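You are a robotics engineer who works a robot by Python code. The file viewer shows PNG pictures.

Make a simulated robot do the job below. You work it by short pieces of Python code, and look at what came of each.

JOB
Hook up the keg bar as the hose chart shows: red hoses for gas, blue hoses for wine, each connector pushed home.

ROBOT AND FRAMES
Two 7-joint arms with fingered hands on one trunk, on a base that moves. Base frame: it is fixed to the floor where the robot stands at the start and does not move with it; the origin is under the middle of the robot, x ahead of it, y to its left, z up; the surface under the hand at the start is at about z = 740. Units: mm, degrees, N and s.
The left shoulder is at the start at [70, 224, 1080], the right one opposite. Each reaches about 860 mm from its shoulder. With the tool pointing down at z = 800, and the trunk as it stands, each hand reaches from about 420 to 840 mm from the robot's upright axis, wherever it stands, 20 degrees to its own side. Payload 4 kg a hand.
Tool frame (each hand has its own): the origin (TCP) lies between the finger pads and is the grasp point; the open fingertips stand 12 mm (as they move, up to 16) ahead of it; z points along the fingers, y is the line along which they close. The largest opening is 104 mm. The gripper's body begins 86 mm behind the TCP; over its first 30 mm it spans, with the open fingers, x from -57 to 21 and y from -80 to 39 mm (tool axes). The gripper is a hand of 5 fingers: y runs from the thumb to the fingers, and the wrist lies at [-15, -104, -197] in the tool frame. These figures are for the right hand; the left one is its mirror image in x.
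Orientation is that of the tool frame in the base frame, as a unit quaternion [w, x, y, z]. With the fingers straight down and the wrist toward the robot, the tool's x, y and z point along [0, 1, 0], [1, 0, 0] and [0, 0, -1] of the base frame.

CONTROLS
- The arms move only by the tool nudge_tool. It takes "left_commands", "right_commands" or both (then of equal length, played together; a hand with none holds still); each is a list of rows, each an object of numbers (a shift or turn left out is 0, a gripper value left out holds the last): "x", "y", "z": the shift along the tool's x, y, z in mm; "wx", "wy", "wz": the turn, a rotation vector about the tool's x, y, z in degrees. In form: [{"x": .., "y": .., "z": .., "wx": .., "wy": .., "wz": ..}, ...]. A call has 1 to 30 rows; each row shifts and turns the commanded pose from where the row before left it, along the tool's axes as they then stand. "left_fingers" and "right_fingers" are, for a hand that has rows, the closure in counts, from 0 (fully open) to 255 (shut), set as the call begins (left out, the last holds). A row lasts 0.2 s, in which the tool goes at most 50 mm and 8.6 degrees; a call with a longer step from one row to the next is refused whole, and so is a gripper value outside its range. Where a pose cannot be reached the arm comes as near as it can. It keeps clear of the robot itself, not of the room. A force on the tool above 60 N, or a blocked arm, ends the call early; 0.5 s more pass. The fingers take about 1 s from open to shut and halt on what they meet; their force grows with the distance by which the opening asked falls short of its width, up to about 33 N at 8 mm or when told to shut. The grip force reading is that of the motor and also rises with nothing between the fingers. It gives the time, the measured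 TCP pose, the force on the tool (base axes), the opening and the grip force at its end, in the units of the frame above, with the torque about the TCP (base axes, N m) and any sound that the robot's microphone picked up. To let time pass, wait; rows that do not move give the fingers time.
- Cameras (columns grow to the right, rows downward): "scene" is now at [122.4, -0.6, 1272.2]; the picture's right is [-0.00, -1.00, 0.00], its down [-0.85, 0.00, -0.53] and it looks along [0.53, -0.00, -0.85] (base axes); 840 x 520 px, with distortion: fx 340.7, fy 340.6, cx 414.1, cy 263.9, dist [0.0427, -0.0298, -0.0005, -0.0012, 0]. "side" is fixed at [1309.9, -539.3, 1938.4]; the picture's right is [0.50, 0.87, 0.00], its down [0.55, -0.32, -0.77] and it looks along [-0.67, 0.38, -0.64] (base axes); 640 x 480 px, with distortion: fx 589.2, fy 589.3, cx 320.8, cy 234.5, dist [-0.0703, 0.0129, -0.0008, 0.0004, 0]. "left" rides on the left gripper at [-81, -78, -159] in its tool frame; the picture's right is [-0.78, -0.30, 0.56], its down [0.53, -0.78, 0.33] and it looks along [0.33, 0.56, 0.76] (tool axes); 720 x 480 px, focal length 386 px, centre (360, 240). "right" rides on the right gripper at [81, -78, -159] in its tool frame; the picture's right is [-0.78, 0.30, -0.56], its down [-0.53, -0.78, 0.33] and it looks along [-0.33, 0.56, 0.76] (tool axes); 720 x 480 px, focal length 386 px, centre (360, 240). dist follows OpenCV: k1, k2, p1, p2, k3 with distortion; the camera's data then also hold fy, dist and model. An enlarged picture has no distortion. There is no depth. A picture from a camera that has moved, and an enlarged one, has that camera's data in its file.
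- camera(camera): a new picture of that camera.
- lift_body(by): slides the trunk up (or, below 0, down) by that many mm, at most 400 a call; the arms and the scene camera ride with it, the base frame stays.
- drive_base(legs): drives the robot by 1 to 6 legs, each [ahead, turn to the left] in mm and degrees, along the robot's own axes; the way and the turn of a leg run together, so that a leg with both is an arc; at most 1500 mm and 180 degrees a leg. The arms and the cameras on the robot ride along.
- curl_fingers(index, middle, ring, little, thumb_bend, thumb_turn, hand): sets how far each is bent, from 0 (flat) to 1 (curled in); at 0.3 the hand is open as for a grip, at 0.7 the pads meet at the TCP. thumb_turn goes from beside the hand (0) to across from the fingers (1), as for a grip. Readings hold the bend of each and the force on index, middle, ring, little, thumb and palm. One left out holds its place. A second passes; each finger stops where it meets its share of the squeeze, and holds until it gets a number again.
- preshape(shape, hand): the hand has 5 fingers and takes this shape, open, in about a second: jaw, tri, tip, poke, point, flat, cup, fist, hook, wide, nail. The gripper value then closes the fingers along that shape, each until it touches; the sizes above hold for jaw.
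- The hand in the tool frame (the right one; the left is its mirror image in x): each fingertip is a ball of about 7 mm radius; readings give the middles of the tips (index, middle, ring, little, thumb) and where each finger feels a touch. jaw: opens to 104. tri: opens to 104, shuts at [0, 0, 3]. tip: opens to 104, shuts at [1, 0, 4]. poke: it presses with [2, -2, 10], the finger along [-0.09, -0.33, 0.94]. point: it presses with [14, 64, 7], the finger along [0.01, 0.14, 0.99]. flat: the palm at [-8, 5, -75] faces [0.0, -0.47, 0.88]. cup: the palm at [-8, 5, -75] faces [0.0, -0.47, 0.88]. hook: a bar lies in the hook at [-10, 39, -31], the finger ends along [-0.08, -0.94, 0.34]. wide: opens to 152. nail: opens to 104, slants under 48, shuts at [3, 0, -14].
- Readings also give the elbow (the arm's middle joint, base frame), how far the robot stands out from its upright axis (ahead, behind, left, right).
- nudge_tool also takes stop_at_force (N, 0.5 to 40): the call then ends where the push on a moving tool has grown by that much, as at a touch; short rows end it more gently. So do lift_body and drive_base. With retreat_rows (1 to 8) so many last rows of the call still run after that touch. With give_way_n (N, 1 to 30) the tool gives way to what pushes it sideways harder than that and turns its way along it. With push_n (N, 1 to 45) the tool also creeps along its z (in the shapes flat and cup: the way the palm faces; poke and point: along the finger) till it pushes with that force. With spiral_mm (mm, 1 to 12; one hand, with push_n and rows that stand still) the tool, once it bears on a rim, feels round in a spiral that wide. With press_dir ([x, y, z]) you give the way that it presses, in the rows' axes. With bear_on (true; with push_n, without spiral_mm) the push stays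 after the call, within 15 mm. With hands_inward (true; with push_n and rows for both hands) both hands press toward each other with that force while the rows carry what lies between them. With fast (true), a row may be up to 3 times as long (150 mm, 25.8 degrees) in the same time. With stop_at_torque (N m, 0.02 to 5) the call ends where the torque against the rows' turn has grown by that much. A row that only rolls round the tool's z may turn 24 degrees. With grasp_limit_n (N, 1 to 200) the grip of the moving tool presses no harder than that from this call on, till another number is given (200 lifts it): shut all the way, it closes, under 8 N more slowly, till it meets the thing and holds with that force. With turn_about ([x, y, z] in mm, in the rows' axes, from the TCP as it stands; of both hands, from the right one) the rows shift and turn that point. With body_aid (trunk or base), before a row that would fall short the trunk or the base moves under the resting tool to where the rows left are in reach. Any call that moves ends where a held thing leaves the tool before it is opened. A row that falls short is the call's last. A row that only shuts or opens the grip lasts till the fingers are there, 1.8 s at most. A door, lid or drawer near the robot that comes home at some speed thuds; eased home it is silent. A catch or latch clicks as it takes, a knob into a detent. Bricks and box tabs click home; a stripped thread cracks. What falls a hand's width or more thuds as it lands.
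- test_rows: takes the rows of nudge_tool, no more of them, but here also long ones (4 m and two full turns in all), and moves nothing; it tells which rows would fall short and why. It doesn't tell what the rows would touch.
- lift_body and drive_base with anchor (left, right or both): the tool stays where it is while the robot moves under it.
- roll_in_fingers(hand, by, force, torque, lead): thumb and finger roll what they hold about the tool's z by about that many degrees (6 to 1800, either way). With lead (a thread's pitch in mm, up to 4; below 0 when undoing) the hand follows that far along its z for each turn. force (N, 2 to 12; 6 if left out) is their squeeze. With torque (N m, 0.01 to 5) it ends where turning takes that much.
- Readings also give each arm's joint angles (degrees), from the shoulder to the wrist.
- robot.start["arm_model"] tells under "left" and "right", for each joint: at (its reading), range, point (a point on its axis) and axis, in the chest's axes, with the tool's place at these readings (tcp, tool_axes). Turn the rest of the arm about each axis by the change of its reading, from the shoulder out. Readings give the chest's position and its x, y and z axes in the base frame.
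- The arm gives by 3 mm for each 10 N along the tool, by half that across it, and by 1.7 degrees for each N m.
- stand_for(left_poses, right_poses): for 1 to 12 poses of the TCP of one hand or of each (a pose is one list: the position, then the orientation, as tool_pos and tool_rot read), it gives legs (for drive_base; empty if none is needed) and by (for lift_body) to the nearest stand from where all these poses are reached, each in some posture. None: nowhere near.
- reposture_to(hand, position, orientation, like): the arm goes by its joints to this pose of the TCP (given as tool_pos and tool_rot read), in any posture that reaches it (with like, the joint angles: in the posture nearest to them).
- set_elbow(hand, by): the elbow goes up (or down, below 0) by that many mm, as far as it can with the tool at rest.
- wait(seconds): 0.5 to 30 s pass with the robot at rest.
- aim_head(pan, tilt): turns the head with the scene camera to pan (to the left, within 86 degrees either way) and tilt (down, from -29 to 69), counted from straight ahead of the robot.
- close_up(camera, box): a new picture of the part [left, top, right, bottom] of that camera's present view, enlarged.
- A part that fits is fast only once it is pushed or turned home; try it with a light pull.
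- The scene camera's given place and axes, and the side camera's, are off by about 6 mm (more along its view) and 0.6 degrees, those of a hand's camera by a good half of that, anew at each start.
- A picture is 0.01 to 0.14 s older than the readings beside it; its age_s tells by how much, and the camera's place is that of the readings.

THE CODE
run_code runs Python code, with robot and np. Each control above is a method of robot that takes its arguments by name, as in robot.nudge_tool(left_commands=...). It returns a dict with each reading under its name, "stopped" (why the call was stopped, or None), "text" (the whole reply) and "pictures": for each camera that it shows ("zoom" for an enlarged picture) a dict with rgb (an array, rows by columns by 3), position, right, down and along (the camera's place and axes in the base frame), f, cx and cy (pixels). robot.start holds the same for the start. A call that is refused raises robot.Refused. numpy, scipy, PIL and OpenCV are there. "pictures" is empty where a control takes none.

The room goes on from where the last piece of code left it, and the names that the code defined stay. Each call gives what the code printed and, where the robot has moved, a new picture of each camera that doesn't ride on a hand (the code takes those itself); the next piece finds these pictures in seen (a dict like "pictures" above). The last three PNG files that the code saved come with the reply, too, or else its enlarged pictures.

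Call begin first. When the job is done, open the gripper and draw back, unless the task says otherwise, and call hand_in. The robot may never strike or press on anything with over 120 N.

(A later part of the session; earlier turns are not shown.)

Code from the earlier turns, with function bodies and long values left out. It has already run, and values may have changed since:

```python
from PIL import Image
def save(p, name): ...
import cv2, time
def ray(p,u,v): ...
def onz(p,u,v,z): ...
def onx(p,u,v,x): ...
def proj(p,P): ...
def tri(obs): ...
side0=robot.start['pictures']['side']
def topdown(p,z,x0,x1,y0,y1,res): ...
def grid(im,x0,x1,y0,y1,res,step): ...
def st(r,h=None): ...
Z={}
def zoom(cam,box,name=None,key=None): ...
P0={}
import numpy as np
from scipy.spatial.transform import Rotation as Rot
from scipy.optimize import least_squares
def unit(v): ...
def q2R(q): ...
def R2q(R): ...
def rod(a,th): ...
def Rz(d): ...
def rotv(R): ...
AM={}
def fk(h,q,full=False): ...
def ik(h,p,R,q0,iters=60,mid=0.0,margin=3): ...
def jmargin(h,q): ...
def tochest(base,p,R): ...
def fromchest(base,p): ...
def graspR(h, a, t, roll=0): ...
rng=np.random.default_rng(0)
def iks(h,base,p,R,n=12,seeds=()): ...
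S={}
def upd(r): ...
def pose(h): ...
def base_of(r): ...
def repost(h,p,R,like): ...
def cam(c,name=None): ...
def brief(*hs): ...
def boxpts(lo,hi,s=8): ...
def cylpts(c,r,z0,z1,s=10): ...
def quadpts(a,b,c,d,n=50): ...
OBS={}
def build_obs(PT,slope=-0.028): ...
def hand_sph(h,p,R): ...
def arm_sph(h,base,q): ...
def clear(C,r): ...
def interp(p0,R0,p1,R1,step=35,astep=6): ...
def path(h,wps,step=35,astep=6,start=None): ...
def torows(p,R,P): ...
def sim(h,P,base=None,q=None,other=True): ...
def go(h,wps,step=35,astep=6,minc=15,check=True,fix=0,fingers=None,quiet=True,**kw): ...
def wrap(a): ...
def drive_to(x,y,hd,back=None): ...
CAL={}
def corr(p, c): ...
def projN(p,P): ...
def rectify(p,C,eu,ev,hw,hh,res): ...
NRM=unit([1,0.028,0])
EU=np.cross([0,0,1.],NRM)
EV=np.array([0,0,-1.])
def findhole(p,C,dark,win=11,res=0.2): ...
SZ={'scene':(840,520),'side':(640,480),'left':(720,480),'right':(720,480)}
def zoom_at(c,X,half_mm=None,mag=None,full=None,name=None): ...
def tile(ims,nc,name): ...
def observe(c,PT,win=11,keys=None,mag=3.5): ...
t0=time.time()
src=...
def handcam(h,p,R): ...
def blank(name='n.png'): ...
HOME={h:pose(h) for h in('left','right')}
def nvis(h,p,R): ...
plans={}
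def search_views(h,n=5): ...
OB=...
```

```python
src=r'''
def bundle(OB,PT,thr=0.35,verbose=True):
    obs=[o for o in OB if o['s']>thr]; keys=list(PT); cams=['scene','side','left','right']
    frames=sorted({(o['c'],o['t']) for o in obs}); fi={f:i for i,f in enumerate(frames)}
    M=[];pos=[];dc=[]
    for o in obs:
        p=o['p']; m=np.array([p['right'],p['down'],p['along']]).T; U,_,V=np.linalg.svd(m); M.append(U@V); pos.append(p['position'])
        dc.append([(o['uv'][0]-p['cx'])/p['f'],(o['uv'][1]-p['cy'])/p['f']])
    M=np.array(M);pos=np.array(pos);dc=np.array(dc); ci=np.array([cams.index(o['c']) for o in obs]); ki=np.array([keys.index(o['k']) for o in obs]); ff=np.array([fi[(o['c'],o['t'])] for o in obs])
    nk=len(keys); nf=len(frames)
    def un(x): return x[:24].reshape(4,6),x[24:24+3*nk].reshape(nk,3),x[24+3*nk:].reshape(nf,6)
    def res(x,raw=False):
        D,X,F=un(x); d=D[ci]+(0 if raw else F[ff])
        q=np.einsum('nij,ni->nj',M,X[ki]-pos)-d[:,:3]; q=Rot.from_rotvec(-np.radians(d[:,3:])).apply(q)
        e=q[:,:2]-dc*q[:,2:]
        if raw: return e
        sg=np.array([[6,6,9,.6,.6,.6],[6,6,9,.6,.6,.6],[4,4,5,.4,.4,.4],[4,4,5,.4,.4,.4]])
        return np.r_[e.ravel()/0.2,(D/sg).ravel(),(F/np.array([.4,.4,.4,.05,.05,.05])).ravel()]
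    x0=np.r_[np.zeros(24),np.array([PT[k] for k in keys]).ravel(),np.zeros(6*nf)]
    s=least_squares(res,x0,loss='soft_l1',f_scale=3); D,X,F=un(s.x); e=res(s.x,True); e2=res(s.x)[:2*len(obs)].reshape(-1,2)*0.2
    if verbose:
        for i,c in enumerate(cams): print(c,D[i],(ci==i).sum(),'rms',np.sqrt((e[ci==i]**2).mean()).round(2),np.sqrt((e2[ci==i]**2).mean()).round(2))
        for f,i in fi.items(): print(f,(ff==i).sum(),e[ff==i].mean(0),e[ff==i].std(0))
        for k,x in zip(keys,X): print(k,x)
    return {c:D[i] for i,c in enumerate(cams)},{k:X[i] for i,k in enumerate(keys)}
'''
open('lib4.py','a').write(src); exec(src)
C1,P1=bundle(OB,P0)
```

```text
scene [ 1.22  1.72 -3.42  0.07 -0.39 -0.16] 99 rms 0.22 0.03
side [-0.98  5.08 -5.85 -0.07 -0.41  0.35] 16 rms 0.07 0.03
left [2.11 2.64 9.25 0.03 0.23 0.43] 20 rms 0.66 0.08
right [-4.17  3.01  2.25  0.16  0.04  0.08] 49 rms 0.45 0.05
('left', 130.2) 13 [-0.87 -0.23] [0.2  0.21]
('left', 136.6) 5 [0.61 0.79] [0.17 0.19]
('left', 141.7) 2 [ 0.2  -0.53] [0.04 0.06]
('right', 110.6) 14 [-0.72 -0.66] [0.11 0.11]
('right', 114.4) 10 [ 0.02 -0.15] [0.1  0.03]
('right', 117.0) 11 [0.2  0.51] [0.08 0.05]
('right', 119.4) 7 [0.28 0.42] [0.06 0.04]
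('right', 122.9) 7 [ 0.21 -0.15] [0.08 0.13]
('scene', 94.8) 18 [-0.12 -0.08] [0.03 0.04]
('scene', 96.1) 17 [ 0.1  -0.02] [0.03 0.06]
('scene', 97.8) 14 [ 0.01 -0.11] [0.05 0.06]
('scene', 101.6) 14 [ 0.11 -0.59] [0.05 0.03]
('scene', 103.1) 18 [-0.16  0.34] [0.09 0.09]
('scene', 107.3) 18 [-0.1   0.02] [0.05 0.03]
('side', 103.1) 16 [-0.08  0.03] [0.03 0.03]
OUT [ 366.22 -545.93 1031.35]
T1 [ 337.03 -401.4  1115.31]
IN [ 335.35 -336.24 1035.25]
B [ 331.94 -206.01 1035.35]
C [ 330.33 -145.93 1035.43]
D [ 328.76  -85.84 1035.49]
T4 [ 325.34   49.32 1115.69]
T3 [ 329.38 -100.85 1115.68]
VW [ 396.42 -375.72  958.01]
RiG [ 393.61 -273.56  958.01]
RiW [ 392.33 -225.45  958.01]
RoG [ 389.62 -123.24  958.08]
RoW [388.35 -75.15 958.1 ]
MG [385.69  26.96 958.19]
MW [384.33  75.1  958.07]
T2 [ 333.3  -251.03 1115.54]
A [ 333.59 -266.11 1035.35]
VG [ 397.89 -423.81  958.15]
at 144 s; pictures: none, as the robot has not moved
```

```python
CAL.update(C1); PT=dict(P1); P0=dict(P1); NRM=unit([1,0.026,0]); EU=np.cross([0,0,1.],NRM); build_obs(PT,-0.026)
for h,n in (('left',7),('right',4)):
    sel=search_views(h,n)
    for nv,p,R,q in sel:
        try:
            go(h,[(p,R)],minc=30,step=45,astep=8); upd(robot.wait(seconds=0.5))
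            o=observe(h,PT,win=6,mag=2); OB+=o
            if h=='left' and sum(a['s']>0.35 for a in o)<3: cam(h,'a.png')
        except Exception as e: print(e)
    go(h,[HOME[h]],minc=30,step=45,astep=8)
C1,P1=bundle(OB,PT); CAL.update(C1); PT=dict(P1); build_obs(PT,-0.026); blank()
```

```text
139
left [('OUT', 0.51), ('T1', 0.05), ('IN', 0.58), ('B', 0.59), ('C', 0.57), ('D', 0.56), ('T3', 0.62), ('VW', 0.42), ('RiG', 0.41), ('RiW', 0.4), ('RoG', 0.36), ('RoW', 0.36), ('T2', 0.58), ('A', 0.59), ('VG', 0.46)]
left [('B', 0.58), ('C', 0.53), ('D', 0.48), ('T4', 0.48), ('T3', 0.65), ('RiG', 0.38), ('RiW', 0.34), ('RoG', 0.19), ('RoW', 0.16), ('A', 0.63)]
left [('OUT', 0.55), ('T1', 0.66), ('IN', 0.64), ('B', 0.66), ('VW', 0.46), ('RiG', 0.42), ('RiW', 0.46), ('A', 0.64), ('VG', 0.0)]
left [('IN', 0.63), ('B', 0.62), ('C', 0.52), ('D', 0.5), ('T4', 0.49), ('T3', 0.58), ('VW', 0.47), ('RiG', 0.0), ('RiW', 0.0), ('RoG', 0.01), ('RoW', 0.0), ('MG', 0.13), ('MW', 0.1), ('T2', 0.55), ('A', 0.56)]
left [('T1', 0.01), ('IN', 0.01), ('B', 0.52), ('C', 0.68), ('D', 0.69), ('T4', 0.71), ('T3', 0.65), ('RoG', 0.5), ('RoW', 0.56), ('MG', 0.54), ('MW', 0.53), ('T2', 0.65)]
left [('T1', 0.0), ('IN', 0.71), ('B', 0.66), ('C', 0.67), ('D', 0.74), ('T3', 0.63), ('RiG', 0.47), ('RiW', 0.44), ('RoG', 0.59), ('RoW', 0.6), ('T2', 0.71), ('A', 0.7)]
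left [('T1', 0.68), ('IN', 0.61), ('B', 0.65), ('C', 0.6), ('VW', 0.0), ('RiG', 0.42), ('RiW', 0.37), ('RoG', 0.32), ('RoW', 0.28), ('MG', 0.22), ('MW', 0.19), ('A', 0.51), ('VG', 0.0)]
141
right [('OUT', 0.29), ('T1', 0.66), ('IN', 0.6), ('B', 0.66), ('C', 0.67), ('D', 0.67), ('T4', 0.66), ('T3', 0.63), ('VW', 0.31), ('RiG', 0.33), ('RiW', 0.34), ('RoG', 0.02), ('RoW', 0.0), ('MG', 0.0), ('MW', 0.0), ('T2', 0.56), ('A', 0.63), ('VG', 0.27)]
right [('T1', 0.58), ('IN', 0.65), ('B', 0.67), ('C', 0.67), ('T3', 0.7), ('T2', 0.69), ('A', 0.63)]
right [('OUT', 0.27), ('T1', 0.43), ('IN', 0.48), ('B', 0.67), ('C', 0.61), ('D', 0.76), ('VW', 0.12), ('RiG', 0.22), ('RiW', 0.22), ('RoG', 0.35), ('RoW', 0.41), ('T2', 0.69), ('A', 0.52)]
right [('OUT', 0.32), ('T1', 0.64), ('IN', 0.62), ('B', 0.0), ('C', 0.33), ('D', 0.56), ('T3', 0.05), ('VW', 0.42), ('RiG', 0.46), ('RiW', 0.49), ('T2', 0.03), ('A', 0.53), ('VG', 0.37)]
scene [ 1.47  1.5  -3.73  0.05 -0.38 -0.16] 99 rms 0.25 0.04
side [-0.93  4.01 -5.8  -0.12 -0.39  0.33] 16 rms 0.06 0.03
left [ 2.45  1.95  9.25 -0.07  0.32  0.48] 86 rms 0.74 0.06
right [-4.08  2.98  1.6   0.18  0.03  0.1 ] 81 rms 0.68 0.06
('left', 130.2) 13 [-1.43 -0.72] [0.21 0.15]
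('left', 136.6) 5 [0.18 1.09] [0.18 0.26]
('left', 141.7) 2 [-0.54 -0.59] [0.12 0.05]
('left', 146.8) 14 [ 0.56 -0.35] [0.07 0.21]
('left', 150.7) 7 [ 1.1  -0.28] [0.08 0.07]
('left', 153.2) 8 [1.34 0.02] [0.4  0.25]
('left', 155.7) 9 [-0.17  0.3 ] [0.1 0.2]
('left', 158.1) 10 [0.24 0.77] [0.07 0.08]
('left', 160.8) 11 [-0.38 -0.28] [0.15 0.16]
('left', 163.8) 7 [-1.16 -0.15] [0.1  0.16]
('right', 110.6) 14 [-0.6  -0.03] [0.08 0.07]
('right', 114.4) 10 [0.16 0.18] [0.14 0.05]
('right', 117.0) 11 [0.75 0.85] [0.22 0.1 ]
('right', 119.4) 7 [0.14 0.92] [0.06 0.03]
('right', 122.9) 7 [0.59 0.24] [0.13 0.13]
('right', 167.7) 9 [-0.17 -0.39] [0.72 0.11]
('right', 171.1) 7 [-1.27 -1.5 ] [0.23 0.24]
('right', 175.8) 8 [ 0.24 -0.11] [0.13 0.21]
('right', 179.3) 8 [ 0.32 -1.06] [0.25 0.18]
('scene', 94.8) 18 [-0.1  -0.07] [0.03 0.03]
('scene', 96.1) 17 [-0.07  0.23] [0.03 0.06]
('scene', 97.8) 14 [ 0.31 -0.34] [0.09 0.06]
('scene', 101.6) 14 [-0.05 -0.58] [0.06 0.04]
('scene', 103.1) 18 [-0.04  0.37] [0.08 0.09]
('scene', 107.3) 18 [-0.07  0.01] [0.05 0.04]
('side', 103.1) 16 [-0.07  0.03] [0.03 0.02]
OUT [ 366.69 -545.48 1031.52]
T1 [ 337.71 -400.85 1115.66]
IN [ 335.94 -335.79 1035.52]
B [ 332.47 -205.63 1035.55]
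C [ 330.76 -145.56 1035.55]
D [ 329.12  -85.45 1035.56]
T4 [ 325.56   49.73 1115.68]
T3 [ 329.71 -100.48 1115.76]
VW [ 396.95 -375.3   958.24]
RiG [ 394.15 -273.14  958.25]
RiW [ 392.83 -225.05  958.21]
RoG [ 390.12 -122.86  958.27]
RoW [388.82 -74.76 958.23]
MG [386.15  27.34 958.33]
MW [384.82  75.48 958.24]
T2 [ 333.8  -250.64 1115.74]
A [ 334.11 -265.7  1035.55]
VG [ 398.47 -423.35  958.42]
at 182 s; pictures: scene, side, n.png
```

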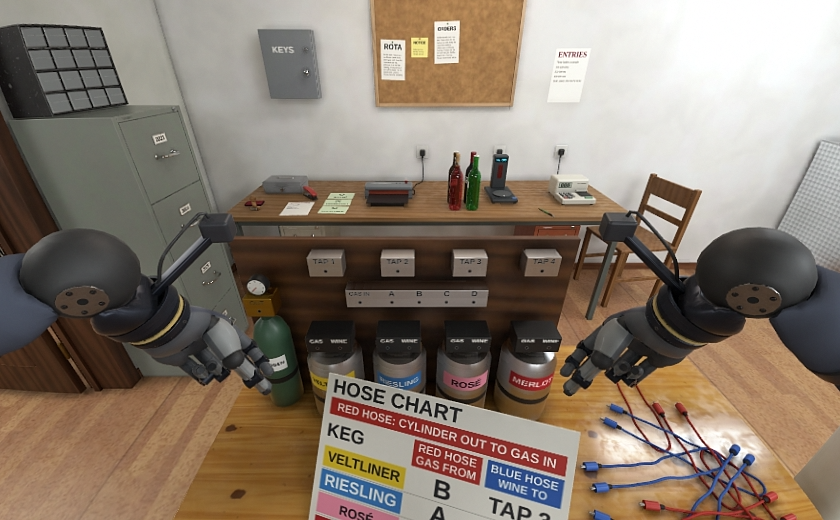

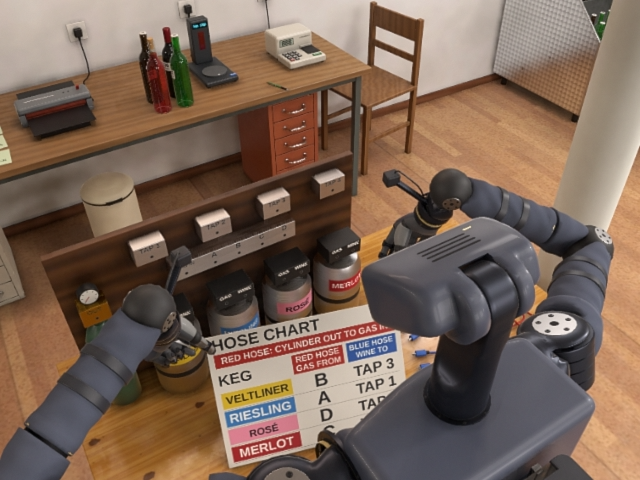

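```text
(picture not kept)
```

```python
sc=corr(seen['scene'],'scene'); sd=corr(side0,'side')
A0c=corr(Z['A0'],'scene'); B0c=corr(Z['B0'],'scene')
TL=tri([(sc,329,373),(sd,204,337),(A0c,289,298),(B0c,256,305)]); TR=tri([(sc,580,431),(sd,396,298.5),(A0c,458,330),(B0c,471,331)])
BL=tri([(sd,230,467),(A0c,276,414),(B0c,213,476)]); BR=tri([(sd,411,422),(A0c,441,461)])
print(TL,TR,BL,BR)
CHART=[TL[0],TR[0],BR[0],BL[0]]; build_obs(PT,-0.026)
print('pillar', onz(sd,494,402,0), onz(sd,519,421,0))
def static_clear(base):
    out={}
    for h in('left','right'):
        q=S[h+'_joint angles']; pc,Rc=fk(h,q); a,b=hand_sph(h,fromchest(base,pc),Rz(base[2])@Rc); c,d=arm_sph(h,base,q)
        for k,v in clear(np.vstack([a,c]),np.r_[b,d]).items(): out[k]=min(out.get(k,9999),v[0])
    return out
def drive_check(x,y,hd,back=None,z=None):
    bx,by,bh,bz=base_of(S); z=z or bz; d=np.hypot(x-bx,y-by); L=[]
    if d>15:
        dr=np.degrees(np.arctan2(y-by,x-bx))
        if back is None: back=abs(wrap(dr-bh))>90
        if back: dr+=180
        L+=[(bx,by,bh+wrap(dr-bh)*f,z) for f in np.linspace(0,1,12)]+[(bx+(x-bx)*f,by+(y-by)*f,dr,z) for f in np.linspace(0,1,12)]; bh=dr
    L+=[(x,y,bh+wrap(hd-bh)*f,z) for f in np.linspace(0,1,12)]
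    out={}
    for b in L:
        for k,v in static_clear(b).items(): out[k]=min(out.get(k,9999),v)
    return out
for tgt in [(1030,200,170),(1000,150,165),(1030,250,180)]:
    print(tgt,drive_check(*tgt,back=False,z=1350),drive_check(*tgt,back=True,z=1350))
```

```text
(array([ 508.1 , -365.17, 1006.61]), [1.530018061188777, 2.4110712465530955, 1.6728882934193001, 2.288951789224389]) (array([ 611.41,   40.62, 1005.2 ]), [1.0438862424323752, 1.7938299774139412, 2.573132540283621, 1.963218748920456]) (array([ 654.09, -402.39,  748.34]), [0.9603479085552551, 1.1689386163439732, 1.7970197047565881]) (array([755.63,   7.24, 738.88]), [0.3133113652688403, 0.3133113652689423])
pillar [503.48 674.21   0.  ] [615.78 697.51   0.  ]
(1030, 200, 170) {'bar': 190, 'chart': 209, 'pillar': 101, 'table': 474} {'bar': 161, 'chart': 211, 'pillar': 44, 'table': 474}
(1000, 150, 165) {'bar': 159, 'chart': 209, 'pillar': 117, 'table': 474} {'bar': 134, 'chart': 209, 'pillar': 64, 'table': 474}
(1030, 250, 180) {'bar': 199, 'chart': 209, 'pillar': 64, 'table': 474} {'bar': 165, 'chart': 209, 'pillar': 14, 'table': 474}
at 182 s; pictures: none, as the robot has not moved
```

```python
upd(robot.lift_body(by=80))
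drive_to(1010,170,168,back=False)
def look(X):
    bx,by,bh,bz=base_of(S); d=np.array(X,float)-[bx,by,bz+220]; d=d-Rz(bh)@[80,0,0]
    pan=wrap(np.degrees(np.arctan2(d[1],d[0]))-bh); tilt=np.degrees(np.arctan2(-d[2],np.hypot(d[0],d[1])))
    upd(robot.aim_head(pan=float(np.clip(pan,-85,85)),tilt=float(np.clip(tilt,-28,68))))
look([520,340,745])
p=corr(zoom_at('scene',[520,340,745],half_mm=230),'scene'); Z['pile1']=p
a=(200,800,80,620,0.6)
def tdview(p,z,x0,x1,y0,y1,res,step=50):
    # robot's view from the back: up = -x, right = +y
    im=rectify(p,[(x0+x1)/2,(y0+y1)/2,z],[0,1,0],[1,0,0],(y1-y0)/2,(x1-x0)/2,res).copy()
    for x in np.arange(np.ceil(x0/step)*step,x1,step):
        r=int(round((x-x0)/res)); cv2.line(im,(0,r),(10,r),(0,0,0),1); cv2.putText(im,str(int(x)),(12,r+4),0,0.4,(0,0,0),1)
        for y in np.arange(np.ceil(y0/step)*step,y1,step): cv2.circle(im,(int(round((y-y0)/res)),r),1,(0,255,0),-1)
    for y in np.arange(np.ceil(y0/step)*step,y1,step):
        c=int(round((y-y0)/res)); cv2.line(im,(c,0),(c,10),(0,0,0),1); cv2.putText(im,str(int(y)),(c-10,22),0,0.4,(0,0,0),1)
    return im
Image.fromarray(tdview(p,748,*a)).save('a.png')
zoom_at('scene',[560,420,745],mag=6,name='b.png')
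```

```text
base [1021.6, 173.7, 167.4]
at 194 s; pictures: scene, side, a.png, b.png
```

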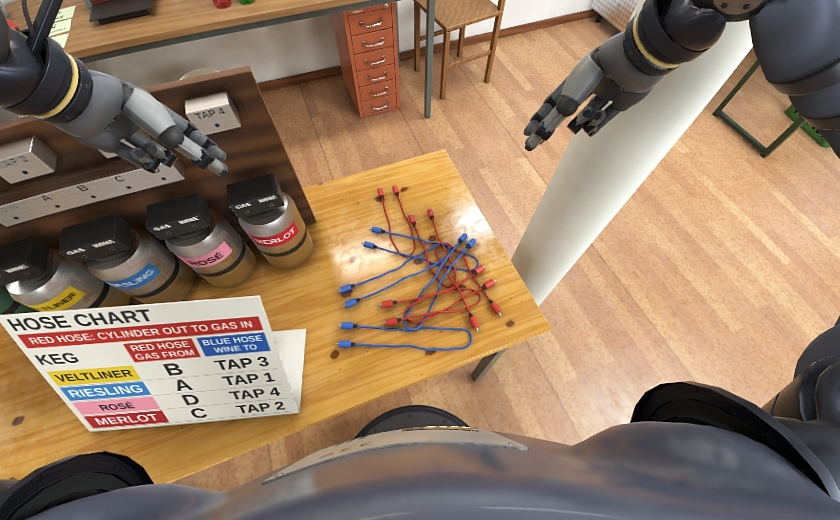

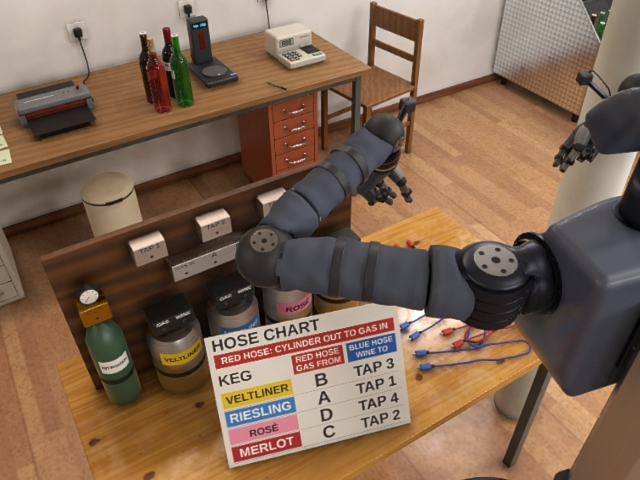

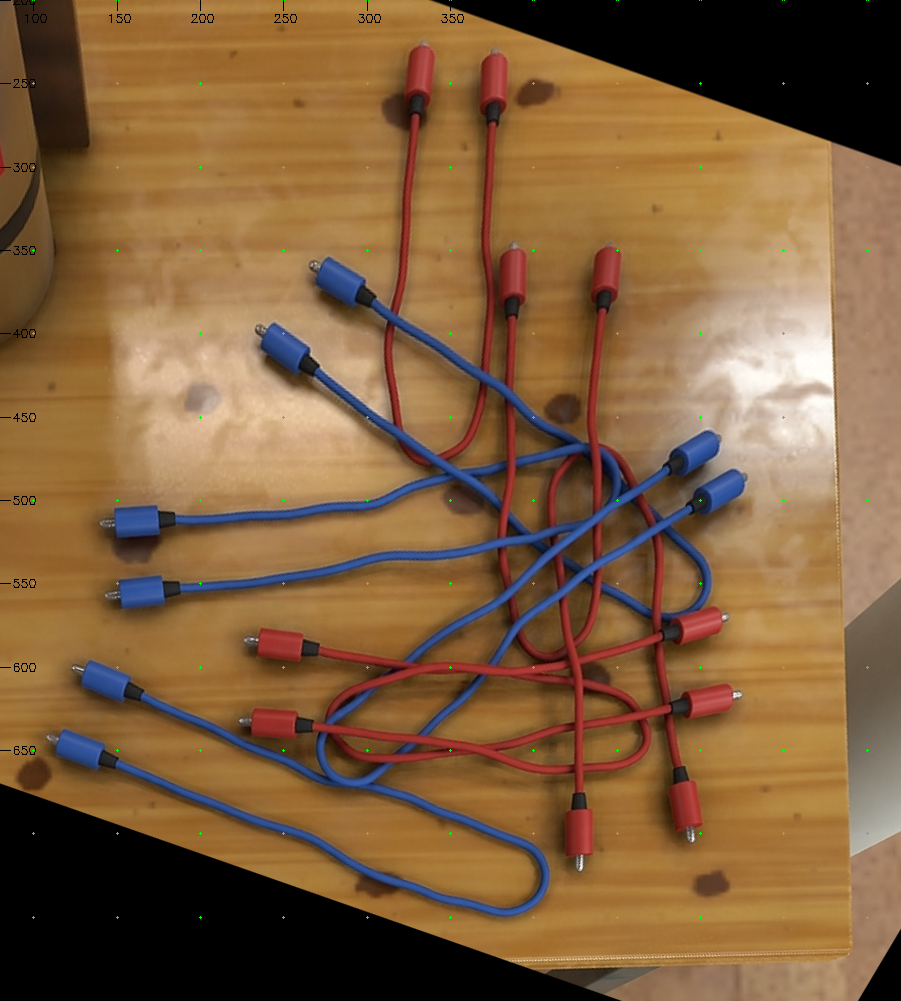

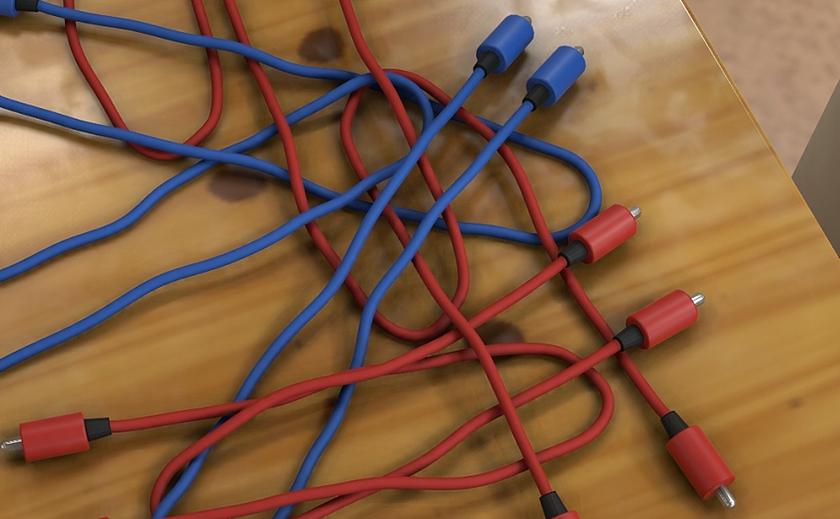

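```python
src=r'''
from scipy.spatial import ConvexHull
from scipy.ndimage import map_coordinates
GEO=dict(r=8.25,L=25.,pin=10.,tz=740.)
def colmap(p,col):
    im=np.asarray(p['rgb']).astype(np.float32); R_,G_,B_=im[...,0],im[...,1],im[...,2]
    if col=='blue': v=(B_-R_)/(B_+R_+25); m=(v-0.10)/0.22
    else: v=(R_-G_)/(R_+G_+25); w=(G_-B_)/(R_+25); m=np.minimum((v-0.20)/0.17,(0.21-w)/0.12)
    return np.clip(m,0,1)
def basis(a):
    e=np.cross(a,[0,0,1.]) if abs(a[2])<0.9 else np.cross(a,[1.,0,0]); e=unit(e); return e,np.cross(a,e)
def sil(p,c,a,r,L):
    e1,e2=basis(a); th=np.linspace(0,2*np.pi,48,endpoint=False); ring=np.cos(th)[:,None]*e1+np.sin(th)[:,None]*e2; bv=0.8
    P=np.vstack([c+a*s+ring*rr for s,rr in((L/2,r-bv),(L/2-bv,r),(-L/2+bv,r),(-L/2,r-bv))]); u=projN(p,P); H=ConvexHull(u)
    return u[H.vertices],H.equations
def edgepts(p,m,c,a,r,L,win,n=90):
    V,_=sil(p,c,a,r,L); V=np.vstack([V,V[:1]]); s=np.r_[0,np.cumsum(np.linalg.norm(np.diff(V,axis=0),axis=1))]
    ss=np.linspace(0,s[-1],n,endpoint=False); f=lambda t:np.stack([np.interp(t%s[-1],s,V[:,0]),np.interp(t%s[-1],s,V[:,1])],1)
    Q=f(ss); T=f(ss+1)-f(ss-1); N=np.stack([T[:,1],-T[:,0]],1); N/=np.linalg.norm(N,axis=1)[:,None]
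    if ((Q-Q.mean(0))*N).sum()<0: N=-N
    k=p['f']/((c-p['position'])@p['along']); ts=np.arange(-win*k-3,win*k+3,0.5); out=[]
    for q,nn in zip(Q,N):
        pts=q+ts[:,None]*nn; v=map_coordinates(m,[pts[:,1],pts[:,0]],order=1,cval=0.5)
        idx=np.where((v[:-1]>=0.5)&(v[1:]<0.5))[0]; idx=[i for i in idx if i>=4 and i<len(v)-5 and v[i-4]>0.7 and v[i+5]<0.3]
        if not idx: continue
        i=min(idx,key=lambda i:abs(ts[i])); t=ts[i]+0.5*(v[i]-0.5)/(v[i]-v[i+1]); out.append(q+t*nn)
    return np.array(out).reshape(-1,2),k
def fitconn(pics,col,c,a,ontable=False,geo=False,wins=(5,3,2,1.2,0.8),prior=None):
    ms=[cv2.GaussianBlur(colmap(p,col),(0,0),0.8) for p in pics]; c=np.array(c,float); a=unit(a); r,L=GEO['r'],GEO['L']
    c00,a00=c.copy(),a.copy()
    for win in wins:
        E=[edgepts(p,m,c,a,r,L,win) for p,m in zip(pics,ms)]; e1,e2=basis(a)
        def un(x): return c+x[:3],unit(a+x[3]*e1/12+x[4]*e2/12),r+(x[5] if geo else 0),L+(x[6] if geo else 0)
        def res(x):
            cc,aa,rr,LL=un(x); out=[]
            for p,(Q,k) in zip(pics,E):
                if len(Q)==0: continue
                _,eq=sil(p,cc,aa,rr,LL); out.append((Q@eq[:,:2].T+eq[:,2]).max(1)/k)
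            out=np.concatenate(out); s=max(0.15,win/5); out=np.sign(out)*np.sqrt(np.log1p((out/s)**2))*s
            pr=[x[5]*0.01,x[6]*0.01]+list((cc-c00)*0.02)+list((aa-a00)*0.3)
            if ontable: pr+=[(cc[2]-GEO['tz']-rr)*5,aa[2]*60]
            if prior: pr+=list(prior(cc,aa))
            return np.r_[out,pr]
        s=least_squares(res,np.zeros(7),diff_step=None,x_scale=1.0,max_nfev=30); c,a,r,L=un(s.x)
    n=sum(len(e[0]) for e in E); rms=float(np.sqrt((s.fun[:n]**2).mean()))
    return dict(c=c,a=a,r=r,L=L,n=[len(e[0]) for e in E],rms=round(rms,2),E=E)
def drawfit(p,f,E=None,size=300,half=32,extra=()):
    im=np.asarray(p['rgb']).astype(np.uint8).copy(); c,a=f['c'],f['a']; k=p['f']/((c-p['position'])@p['along']); u=projN(p,c); s=size/(2*half*k)
    M=np.float32([[s,0,size/2-s*u[0]],[0,s,size/2-s*u[1]]]); im=cv2.warpAffine(im,M,(size,size),flags=cv2.INTER_AREA if s<1 else cv2.INTER_CUBIC); T=lambda v:np.round((np.asarray(v)-u)*s+size/2).astype(np.int32)
    V,_=sil(p,c,a,f['r'],f['L']); cv2.polylines(im,[T(V)],True,(0,255,0),1)
    for d in (f['L']/2+GEO['pin'],f['L']/2,-f['L']/2-9): cv2.circle(im,tuple(int(v) for v in T(projN(p,c+a*d))),2,(255,255,0),-1)
    for X in extra: cv2.drawMarker(im,tuple(int(v) for v in T(projN(p,X))),(255,0,255),0,8,1)
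    return im
def blobinit(p,col,c0,a0,rad=16):
    # coarse search of a connector lying on the table, in the top view
    z=GEO['tz']+GEO['r']; res=0.5; hw=rad+22
    m=colmap(dict(rgb=rectify(p,[c0[0],c0[1],z],[1,0,0],[0,1,0],hw,hw,res)),col); best=None; y0=np.arctan2(a0[1],a0[0])
    g=np.arange(-40,41)*res; X,Y=np.meshgrid(g,g)
    for dy in np.radians(np.arange(-24,25,6)):
        u=X*np.cos(y0+dy)+Y*np.sin(y0+dy); v=-X*np.sin(y0+dy)+Y*np.cos(y0+dy)
        K=((abs(u)<12.5)&(abs(v)<8.3))*1.5-((abs(u)<16)&(abs(v)<12))*0.5
        s=cv2.matchTemplate(m,K.astype(np.float32),cv2.TM_CCORR); j,i=np.unravel_index(s.argmax(),s.shape)
        if best is None or s[j,i]>best[0]: best=(s[j,i],np.array([c0[0]+(i+40)*res-hw,c0[1]+(j+40)*res-hw,z]),np.array([np.cos(y0+dy),np.sin(y0+dy),0]))
    return best[1],best[2]
def zc(c,X,mag=6,name=None): return corr(zoom_at(c,X,mag=mag,name=name),c)
'''
open('lib5.py','w').write(src); exec(src)
ps=zc('scene',[630,140,748]); pd=zc('side',[630,140,748]); ims=[]
for c0 in ([650,128,748],[608,143,748]):
    c,a=blobinit(ps,'blue',c0,[-0.37,-0.93,0]); f=fitconn([ps,pd],'blue',c,a,geo=True); print({k:v for k,v in f.items() if k!='E'})
    ims+=[drawfit(ps,f),drawfit(pd,f)]
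tile(ims,4,'a.png')
b=base_of(S)
for zc_ in (1150,1230):
    bb=(b[0],b[1],b[2],zc_)
    R=graspR('right',[-0.37,-0.93,0],20); q=np.array(S['right_joint angles'])
    pc,Rc=fk('right',q); start=(fromchest(bb,pc),Rz(bb[2])@Rc)
    print(sim('right',path('right',[([650,180,900],R),([650,128,755],R)],start=start),base=bb,other=False))
```

```text
{'c': array([649.47, 128.25, 746.38]), 'a': array([-0.34, -0.94,  0.03]), 'r': np.float64(7.538172315034914), 'L': np.float64(27.028216409399374), 'n': [81, 69], 'rms': 0.12}
{'c': array([608.38, 143.69, 746.37]), 'a': array([-0.36, -0.93,  0.03]), 'r': np.float64(7.572807896282185), 'L': np.float64(26.93292581413647), 'n': [81, 70], 'rms': 0.12}
{'err': 0.0, 'jm': 5, 'q': array([ 26.,   6., -80., 111., -11., -93.,  96.]), 'bar': (204, 8), 'chart': (52, 24), 'pillar': (123, 33), 'table': (2, 5)}
{'err': 0.0, 'jm': 6, 'q': array([  7.,   3., -68., 100., -25., -75.,  86.]), 'bar': (204, 8), 'chart': (52, 24), 'pillar': (148, 33), 'table': (2, 5)}
at 194 s; pictures: a.png
```

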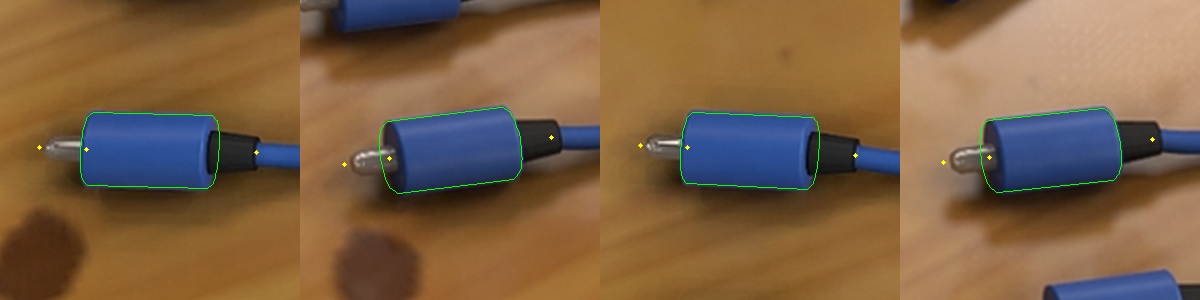

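```python
GEO.update(r=7.7,L=27.,pin=8.5,tz=738.8)
src=r'''
def dirv(d): return np.array([np.cos(np.radians(d)),np.sin(np.radians(d)),0.])
def ang(a): return float(np.degrees(np.arctan2(a[1],a[0])))%360
SG={'right':1,'left':-1}
SEED={0:[20,20,-35,102,0,-92,125],30:[5,25,-30,111,-15,-71,105],60:[5,40,-35,110,5,-55,85],90:[5,47,-33,106,33,-40,47],120:[15,47,-38,94,77,-46,-12],150:[26,41,-41,78,93,-67,-45],180:[40,33,-53,62,95,-86,-69],210:[51,24,-68,49,94,-98,-92]}
def relyaw(h,R,hd):
    a=R[:,0]*SG[h]; y=wrap(ang(a)-hd)*SG[h]; return (y+70)%360-70
def evalpose(h,base,p,R,seed=None):
    if seed is None:
        y=relyaw(h,R,base[2]); seed=SEED[int(np.clip(round(y/30)*30,0,210))]
    q,e=ik(h,*tochest(base,p,R),seed,iters=32,mid=1.0)
    if e>1: return -10-e/10,q
    m=jmargin(h,q); m[1]-=18; m[3]+=0
    cl=clear(*arm_sph(h,base,q)); c=min(v[0] for v in cl.values())
    ext=(q[3]-35)
    return min(m.min(),(c-25)/2,ext,-q[5]-10),q
def plan_stand(tasks,n=250,box=((980,1200),(-150,450),(140,225),(1120,1330)),cap=30,start=None):
    def sc(b,best=-99):
        s=cap
        for t in tasks:
            s=min(s,evalpose(t[0],b,t[1],t[2],t[3] if len(t)>3 else None)[0])
            if s<best: break
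        return s
    lo=np.array([b[0] for b in box],float); hi=np.array([b[1] for b in box],float)
    b=np.clip(np.array(start or base_of(S)),lo,hi); best=sc(b); print('here',round(best,1))
    for i in range(n):
        if best>=cap: break
        c=rng.uniform(lo,hi) if (i<n/3 and best<10) else np.clip(b+rng.normal(0,1,4)*[25,35,6,25]*(1 if i<2*n/3 else 0.5),lo,hi)
        s=sc(c,best)
        if s>best: best,b=s,c
    print('stand',b.round(0),round(best,1),[(round(e[0]),e[1].round(0).tolist()) for e in [evalpose(t[0],b,t[1],t[2],t[3] if len(t)>3 else None) for t in tasks]])
    return tuple(b),best
'''
open('lib6.py','w').write(src); exec(src)
T=28
for d,stg in ((165,[660,170,750]),(180,[660,170,750]),(350,[670,190,750])):
    tasks=[('left',np.array(stg),graspR('left',dirv(d),T)),('right',np.array(stg),graspR('right',dirv(d),T)),('right',np.array([649.5,128,750]),graspR('right',dirv(250),T)),('right',np.array([608,143,750]),graspR('right',dirv(249),T))]
    t0=time.time(); plan_stand(tasks,n=400); print(d,time.time()-t0)
```

```text
here -11.5
stand [1109.  317.  212. 1267.] -10.1 [(-7, [8.0, -12.0, -53.0, 73.0, -44.0, -70.0, 115.0]), (-10, [20.0, -20.0, -18.0, 56.0, -46.0, -111.0, 169.0]), (10, [-0.0, 5.0, -35.0, 93.0, -35.0, -66.0, 105.0]), (12, [3.0, 7.0, -31.0, 91.0, -31.0, -64.0, 103.0])]
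165 10.849679231643677
here -15.0
stand [ 991.   12.  151. 1282.] -10.1 [(-10, [5.0, -20.0, -41.0, 65.0, -46.0, -112.0, 169.0]), (-2, [-11.0, -7.0, -48.0, 88.0, -58.0, -78.0, 125.0]), (21, [-0.0, 16.0, -52.0, 99.0, -3.0, -42.0, 59.0]), (18, [6.0, 13.0, -52.0, 93.0, 0.0, -42.0, 59.0])]
180 9.036218404769897
here -36.0
stand [1065.  425.  212. 1141.] -4.0 [(-4, [62.0, -7.0, -71.0, 32.0, 93.0, -105.0, -84.0]), (10, [35.0, 30.0, -54.0, 95.0, 72.0, -57.0, 2.0]), (-3, [12.0, -8.0, -44.0, 96.0, -37.0, -89.0, 100.0]), (0, [15.0, -5.0, -41.0, 96.0, -33.0, -87.0, 99.0])]
350 10.203389644622803
at 194 s; pictures: none, as the robot has not moved
```

```python
src=r'''
Z0={}
for h in ('left','right'):
    p,R,pts,axs=fk(h,np.zeros(7),True); Z0[h]=dict(p=p,R=R,pts=pts,ax=axs,w=R.T@(pts[5]-p))
    q4=np.arange(2,144.1,0.5); W=np.array([rod(axs[3],np.radians(a))@(pts[5]-pts[3])+pts[3]-pts[1] for a in q4]); d=np.linalg.norm(W,axis=1); k=d.argmax()
    Z0[h].update(q4=q4[k:][::-1],d=d[k:][::-1])
def swivel(h,p,R,n=72):
    z=Z0[h]; ax=z['ax']; sh=z['pts'][1]; w=p+R@z['w']-sh; d=np.linalg.norm(w)
    if d>z['d'][-1] or d<z['d'][0]: return None
    q4=np.interp(d,z['d'],z['q4']); R4=rod(ax[3],np.radians(q4)); w0=R4@(z['pts'][5]-z['pts'][3])+z['pts'][3]-sh
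    u0,u=unit(w0),w/d; k=np.cross(u0,u); Ra=rod(unit(k),np.arctan2(np.linalg.norm(k),u0@u))
    Rs=Rot.from_rotvec(np.outer(np.arange(n)*2*np.pi/n,u)).as_matrix()@Ra
    B=np.array([ax[0],ax[1],np.cross(ax[0],ax[1])]).T; s3=np.sign(B[:,2]@ax[2]); M=B.T@Rs@B
    a=np.arctan2(-M[:,1,2],M[:,2,2]); b=np.arcsin(np.clip(M[:,0,2],-1,1)); c=np.arctan2(-M[:,0,1],M[:,0,0])*s3
    Rw=R4.T@Rs.transpose(0,2,1)@R@z['R'].T
    B=np.array([ax[4],ax[5],np.cross(ax[4],ax[5])]).T; s7=np.sign(ax[4]@ax[6]); M=B.T@Rw@B
    e=-np.arccos(np.clip(M[:,0,0],-1,1)); dd=np.arctan2(-M[:,1,0],M[:,2,0]); f=np.arctan2(-M[:,0,1],-M[:,0,2])*s7
    Q=np.degrees(np.stack([a,b,c,np.full(n,np.radians(q4)),dd,e,f],1)); E=sh+Rs@(z['pts'][3]-sh)
    return Q,E,sh,sh+w
def evalpose(h,base,p,R,seed=None):
    s=swivel(h,*tochest(base,p,R))
    if s is None: return -60.,np.zeros(7)
    Q,E,sh,W=s; m=AM[h]['rng']; mg=np.minimum(Q-m[:,0],m[:,1]-Q); mg[:,1]-=12; mg[:,3]=np.minimum(mg[:,3]+5,Q[:,3]-30)
    sc=np.minimum(mg.min(1),-Q[:,5]+5); best=-99;bq=Q[sc.argmax()]; f=np.linspace(0,1,6)[:,None]
    for i in np.argsort(-sc)[:8]:
        if sc[i]<=best: break
        C=fromchest(base,np.vstack([sh+(E[i]-sh)*f[2:],E[i]+(W-E[i])*f[1:]])); r=np.r_[np.full(4,60.),np.full(5,52.)]
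        c=min((C[:,2]-r-740).min(),*[(t.query(C,distance_upper_bound=160)[0]-r).min() for t in OBS.values()])
        v=min(sc[i],(c-25)/1.5)
        if v>best: best,bq=v,Q[i]
    return float(best),bq
'''
open('lib6.py','a').write(src); exec(src)
print(Z0['right']['ax'].round(2))
for h in ('left','right'):
    q=np.array(S[h+'_joint angles']); Q,E,_,_=swivel(h,*fk(h,q),n=360); i=np.abs(Q-q).sum(1).argmin(); print(q,Q[i])
for T in (20,28):
  for zc_ in (1150,1280):
    for P in ([380,-100,750],[450,-100,750],[450,-250,750],[550,-100,750],[550,-250,750],[450,50,750]):
        print(T,zc_,P,' '.join('%d:%3d'%(y,evalpose('right',(0,0,0,zc_),np.array(P)+[3000,0,0]-[3000,0,0]+[0,0,0],graspR('right',dirv(y),T))[0]) if False else '%d:%3d'%(y,evalpose('right',(3000,0,0,zc_),np.array(P)+[3000,0,0],graspR('right',dirv(y),T))[0]) for y in range(-60,241,30)))
```

```text
[[ 0. -1. -0.]
 [-1.  0. -0.]
 [ 0.  0. -1.]
 [ 0. -1. -0.]
 [ 0.  0. -1.]
 [-0. -1. -0.]
 [ 0.  0. -1.]]
[ 93.5  67.3 -76.2 125.9  87.3 -82.6 102.2] [ 92.88  67.25 -75.5  125.92  87.18 -82.84 102.2 ]
[ 69.5  61.9 -47.4 125.3  82.4 -95.2 100.5] [ 70.07  62.18 -48.13 125.31  82.59 -94.8  100.53]
20 1150 [380, -100, 750] -60: 16 -30: 13 0: 14 30:  8 60: 18 90: 18 120: 25 150: 37 180: 50 210: 43 240: 31
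20 1150 [450, -100, 750] -60: 13 -30: 14 0: 13 30:  9 60: 27 90: 29 120: 38 150: 52 180: 47 210: 35 240: 23
20 1150 [450, -250, 750] -60: 21 -30: 19 0:  7 30: 23 60: 24 90: 31 120: 44 150: 56 180: 42 210: 33 240: 25
20 1150 [550, -100, 750] -60:  3 -30:  5 0:  4 30: 20 60: 44 90: 47 120: 49 150: 40 180: 16 210:-60 240:-60
20 1150 [550, -250, 750] -60: 12 -30:  3 0: 12 30: 31 60: 42 90: 50 120: 53 150: 33 180:  8 210:-60 240:-60
20 1150 [450, 50, 750] -60:-12 -30: -6 0:  0 30:  5 60: 21 90: 34 120: 39 150: 37 180: 27 210: 13 240: -2
20 1280 [380, -100, 750] -60: 14 -30: 13 0: 16 30: 26 60: 40 90: 40 120: 45 150: 50 180: 45 210: 34 240: 24
20 1280 [450, -100, 750] -60:  8 -30: 13 0: 11 30: 26 60: 44 90: 46 120: 44 150: 45 180: 27 210:  8 240: -7
20 1280 [450, -250, 750] -60: 24 -30: 16 0: 22 30: 40 60: 46 90: 44 120: 50 150: 38 180: 21 210:  8 240:  7
20 1280 [550, -100, 750] -60:-60 -30: -4 0: 15 30: 28 60: 38 90: 40 120: 37 150: 13 180:-60 210:-60 240:-60
20 1280 [550, -250, 750] -60:-60 -30: 14 0: 25 30: 43 60: 50 90: 42 120: 30 150:  0 180:-60 210:-60 240:-60
20 1280 [450, 50, 750] -60:-60 -30:-60 0: -4 30:  8 60: 20 90: 30 120: 33 150: 29 180: 16 210:-60 240:-60
28 1150 [380, -100, 750] -60: 13 -30: 11 0: 12 30: 11 60: 17 90: 19 120: 29 150: 43 180: 49 210: 38 240: 25
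28 1150 [450, -100, 750] -60: 10 -30: 11 0: 15 30: 13 60: 26 90: 30 120: 42 150: 55 180: 42 210: 27 240: 17
28 1150 [450, -250, 750] -60: 18 -30: 16 0: 13 30: 24 60: 25 90: 35 120: 50 150: 49 180: 35 210: 27 240: 20
28 1150 [550, -100, 750] -60:  0 -30: 10 0:  8 30: 21 60: 43 90: 49 120: 49 150: 31 180: -2 210:-60 240:-60
28 1150 [550, -250, 750] -60: 16 -30: 13 0: 13 30: 35 60: 42 90: 52 120: 46 150: 21 180:-60 210:-60 240:-60
28 1150 [450, 50, 750] -60:-19 -30: -8 0:  0 30:  7 60: 25 90: 38 120: 42 150: 36 180: 24 210:  6 240:-60
28 1280 [380, -100, 750] -60: 10 -30: 12 0: 14 30: 30 60: 40 90: 43 120: 43 150: 50 180: 38 210: 24 240: 16
28 1280 [450, -100, 750] -60:  4 -30: 11 0: 14 30: 31 60: 46 90: 39 120: 43 150: 37 180: 14 210:-60 240:-60
28 1280 [450, -250, 750] -60: 23 -30: 21 0: 27 30: 45 60: 45 90: 42 120: 46 150: 27 180:  6 210:-16 240: -9
28 1280 [550, -100, 750] -60:-60 -30: -2 0: 14 30: 29 60: 41 90: 36 120: 30 150: -5 180:-60 210:-60 240:-60
28 1280 [550, -250, 750] -60:-60 -30: 14 0: 28 30: 44 60: 41 90: 41 120: 20 150:-60 180:-60 210:-60 240:-60
28 1280 [450, 50, 750] -60:-60 -30:-60 0: -3 30: 11 60: 24 90: 33 120: 33 150: 27 180: -1 210:-60 240:-60
at 194 s; pictures: none, as the robot has not moved
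```

```python
T=26
for d,stg in ((340,[670,170,750]),(0,[670,170,750]),(20,[670,170,750]),(340,[690,200,750])):
    tasks=[('left',np.array(stg),graspR('left',dirv(d),T)),('right',np.array(stg),graspR('right',dirv(d),T)),('right',np.array([649.5,128,750]),graspR('right',dirv(250),T)),('right',np.array([608,143,750]),graspR('right',dirv(249),T))]
    t0=time.time(); plan_stand(tasks,n=900,box=((980,1200),(-150,450),(140,225),(1080,1330))); print(d,time.time()-t0)
```

```text
here -34.8
stand [1006.  434.  207. 1270.] 4.9 [(5, [40.0, -5.0, -33.0, 35.0, 43.0, -109.0, -105.0]), (26, [25.0, 15.0, -60.0, 81.0, 51.0, -42.0, 7.0]), (6, [35.0, -5.0, -90.0, 70.0, -8.0, -87.0, 143.0]), (10, [37.0, -1.0, -89.0, 72.0, -5.0, -85.0, 143.0])]
340 1.799576997756958
here -35.3
stand [1054.  450.  214. 1193.] -15.4 [(-15, [52.0, -17.0, 4.0, 24.0, 14.0, -110.0, -99.0]), (25, [40.0, 22.0, -61.0, 79.0, 79.0, -54.0, -14.0]), (16, [46.0, 5.0, -88.0, 84.0, 4.0, -96.0, 143.0]), (20, [52.0, 9.0, -92.0, 84.0, 10.0, -92.0, 146.0])]
0 1.7226762771606445
here -40.9
stand [ 980.  450.  225. 1287.] -28.8 [(-29, [41.0, -19.0, 3.0, 22.0, 16.0, -95.0, -94.0]), (39, [47.0, 28.0, -89.0, 72.0, 107.0, -37.0, -39.0]), (17, [32.0, 6.0, -86.0, 78.0, -7.0, -95.0, 154.0]), (22, [28.0, 11.0, -77.0, 80.0, -12.0, -92.0, 147.0])]
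20 1.9210069179534912
here -36.4
stand [1120.  450.  204. 1080.] 10.5 [(11, [86.0, 1.0, -125.0, 41.0, 149.0, -95.0, -96.0]), (24, [51.0, 24.0, -65.0, 92.0, 71.0, -55.0, 17.0]), (11, [66.0, -0.0, -90.0, 84.0, 22.0, -94.0, 137.0]), (14, [68.0, 3.0, -91.0, 82.0, 24.0, -90.0, 136.0])]
340 1.7915468215942383
at 194 s; pictures: none, as the robot has not moved
```

```python
BOX=((980,1200),(-150,480),(135,230),(1080,1330))
for d,stg in ((170,[660,180,750]),(150,[660,180,750]),(30,[680,200,750]),(50,[680,200,750]),(10,[700,260,750])):
    print('--',d,stg)
    plan_stand([('right',np.array(stg),graspR('right',dirv(d),T)),('right',np.array([649.5,128,750]),graspR('right',dirv(250),T))],n=900,box=BOX)
    plan_stand([('left',np.array(stg),graspR('left',dirv(d),T))],n=600,box=BOX)
    plan_stand([('left',np.array(stg),graspR('left',dirv(d),T)),('right',np.array([608,143,750]),graspR('right',dirv(249),T))],n=900,box=BOX)
```

```text
-- 170 [660, 180, 750]
here -6.7
stand [1074.  304.  221. 1170.] 2.4 [(2, [81.0, 13.0, -126.0, 95.0, 90.0, -96.0, -124.0]), (21, [1.0, 21.0, -42.0, 119.0, -27.0, -94.0, 111.0])]
here 12.4
stand [ 980.  435.  192. 1290.] 30 [(34, [-10.0, 24.0, -45.0, 106.0, -36.0, -81.0, 132.0])]
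here 12.4
stand [1046.  426.  215. 1235.] 23.7 [(24, [39.0, 13.0, -92.0, 93.0, -4.0, -91.0, 142.0]), (24, [44.0, 13.0, -89.0, 85.0, 3.0, -90.0, 146.0])]
-- 150 [660, 180, 750]
here -28.2
stand [1028.  438.  227. 1080.] -28.2 [(-28, [90.0, 1.0, -121.0, 72.0, 118.0, -101.0, -119.0]), (8, [106.0, -1.0, -138.0, 112.0, 64.0, -79.0, -164.0])]
here 21.4
stand [1010.  278.  168. 1311.] 30 [(31, [-14.0, 22.0, -48.0, 104.0, -41.0, -84.0, 140.0])]
here 18.1
stand [ 993.  308.  205. 1271.] 28.0 [(28, [20.0, 17.0, -88.0, 100.0, -23.0, -86.0, 133.0]), (28, [22.0, 17.0, -80.0, 95.0, -19.0, -87.0, 135.0])]
-- 30 [680, 200, 750]
here -12.3
stand [1042.  142.  186. 1276.] 30 [(36, [49.0, 25.0, -89.0, 68.0, 106.0, -73.0, -74.0]), (40, [27.0, 29.0, -89.0, 103.0, -18.0, -72.0, 130.0])]
here -31.0
stand [1082.  -37.  195. 1226.] -31.0 [(-31, [48.0, -26.0, -92.0, 36.0, 92.0, -39.0, -20.0])]
here -31.0
stand [1038.  -99.  195. 1243.] -31.0 [(-31, [40.0, -40.0, -91.0, 19.0, 89.0, -37.0, -26.0]), (34, [-20.0, 71.0, -39.0, 115.0, -24.0, -40.0, 138.0])]
-- 50 [680, 200, 750]
here -60.0
stand [1014.  226.  206. 1271.] 30 [(45, [47.0, 34.0, -90.0, 81.0, 104.0, -69.0, -70.0]), (34, [3.0, 25.0, -65.0, 107.0, -31.0, -81.0, 126.0])]
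here -21.9
stand [1117.  341.  136. 1204.] -21.9 [(-22, [-52.0, 22.0, 39.0, 111.0, 86.0, -54.0, -31.0])]
here -21.9
stand [1027.  277.  216. 1290.] -21.9 [(-22, [49.0, 6.0, -102.0, 69.0, 97.0, -31.0, -23.0]), (36, [3.0, 25.0, -55.0, 101.0, -28.0, -78.0, 129.0])]
-- 10 [700, 260, 750]
here 18.8
stand [1005.   40.  173. 1314.] 30 [(39, [35.0, 34.0, -72.0, 69.0, 97.0, -76.0, -79.0]), (45, [22.0, 34.0, -88.0, 100.0, -23.0, -55.0, 124.0])]
here -22.4
stand [1172.  480.  154. 1328.] 23.4 [(23, [3.0, 31.0, 14.0, 54.0, 71.0, -90.0, -83.0])]
here -22.4
stand [1064.  480.  214. 1180.] 16.6 [(17, [55.0, 6.0, -75.0, 55.0, 99.0, -87.0, -64.0]), (17, [54.0, 6.0, -90.0, 79.0, 12.0, -91.0, 144.0])]
at 194 s; pictures: none, as the robot has not moved
```

```python
src=r'''
def plan_stand(tasks,n=900,box=None,cap=30,start=None,quiet=False):
    box=box or BOX
    def sc(b,best=-99):
        s=cap
        for t in tasks:
            s=min(s,evalpose(t[0],b,t[1],t[2])[0])
            if s<best: break
        return s
    lo=np.array([b[0] for b in box],float); hi=np.array([b[1] for b in box],float)
    b0=np.array(start or base_of(S)); b0[2]%=360; b=np.clip(b0,lo,hi); best=sc(b); here=best
    cost=lambda c:np.linalg.norm((c-b0)*[1,1,2,0.3])*0.01
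    best-=cost(b)
    if here<cap:
      for i in range(n):
        c=rng.uniform(lo,hi) if i<n/2 else np.clip(b+rng.normal(0,1,4)*[25,35,6,25]*(1 if i<0.8*n else 0.4),lo,hi)
        s=sc(c,best)-cost(c)
        if s>best: best,b=s,c
    best=sc(b)
    if not quiet: print('here',round(here),'stand',b.round(0),round(best,1),[(round(e[0]),e[1].round(0).astype(int).tolist()) for e in [evalpose(t[0],b,t[1],t[2]) for t in tasks]])
    return tuple(b),best
'''
open('lib6.py','a').write(src); exec(src)
for d,stg in ((180,[680,240,750]),(165,[680,240,750]),(0,[700,310,750]),(30,[710,310,750])):
    print('--',d,stg)
    plan_stand([('right',np.array(stg),graspR('right',dirv(d),T)),('right',np.array([649.5,128,750]),graspR('right',dirv(250),T))],n=1500)
    plan_stand([('left',np.array(stg),graspR('left',dirv(d),T)),('right',np.array([608,143,750]),graspR('right',dirv(249),T))],n=1500)
```

```text
-- 180 [680, 240, 750]
here 9 stand [1141.   99.  230. 1330.] 30 [(30, [35, 57, -112, 101, 34, -85, -132]), (31, [-35, 39, -17, 102, -32, -50, 139])]
here 4 stand [ 980.  467.  224. 1261.] 19.9 [(20, [19, 9, -83, 94, -24, -94, 136]), (20, [37, 9, -85, 81, -3, -95, 151])]
-- 165 [680, 240, 750]
here 3 stand [1068.  151.  230. 1330.] 28.3 [(28, [43, 44, -119, 100, 53, -87, -114]), (34, [-32, 31, -25, 106, -40, -60, 138])]
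here 7 stand [ 986.  407.  217. 1267.] 22.4 [(22, [20, 11, -89, 97, -24, -91, 135]), (22, [27, 11, -78, 87, -14, -92, 142])]
-- 0 [700, 310, 750]
here 19 stand [1018.  157.  177. 1299.] 30 [(48, [32, 37, -71, 78, 98, -65, -64]), (30, [24, 19, -90, 95, -21, -68, 125])]
here -16 stand [ 980.  357.  204. 1236.] 19.9 [(20, [36, 9, -75, 78, 82, -77, -48]), (20, [33, 9, -89, 93, -10, -94, 140])]
-- 30 [710, 310, 750]
here 19 stand [1022.  161.  179. 1301.] 30 [(40, [45, 29, -89, 71, 102, -74, -80]), (30, [24, 19, -90, 94, -21, -68, 126])]
here 12 stand [1109.  347.  201. 1134.] 25.7 [(26, [52, 15, -76, 85, 88, -59, -16]), (26, [62, 15, -96, 97, 18, -88, 141])]
at 194 s; pictures: none, as the robot has not moved
```

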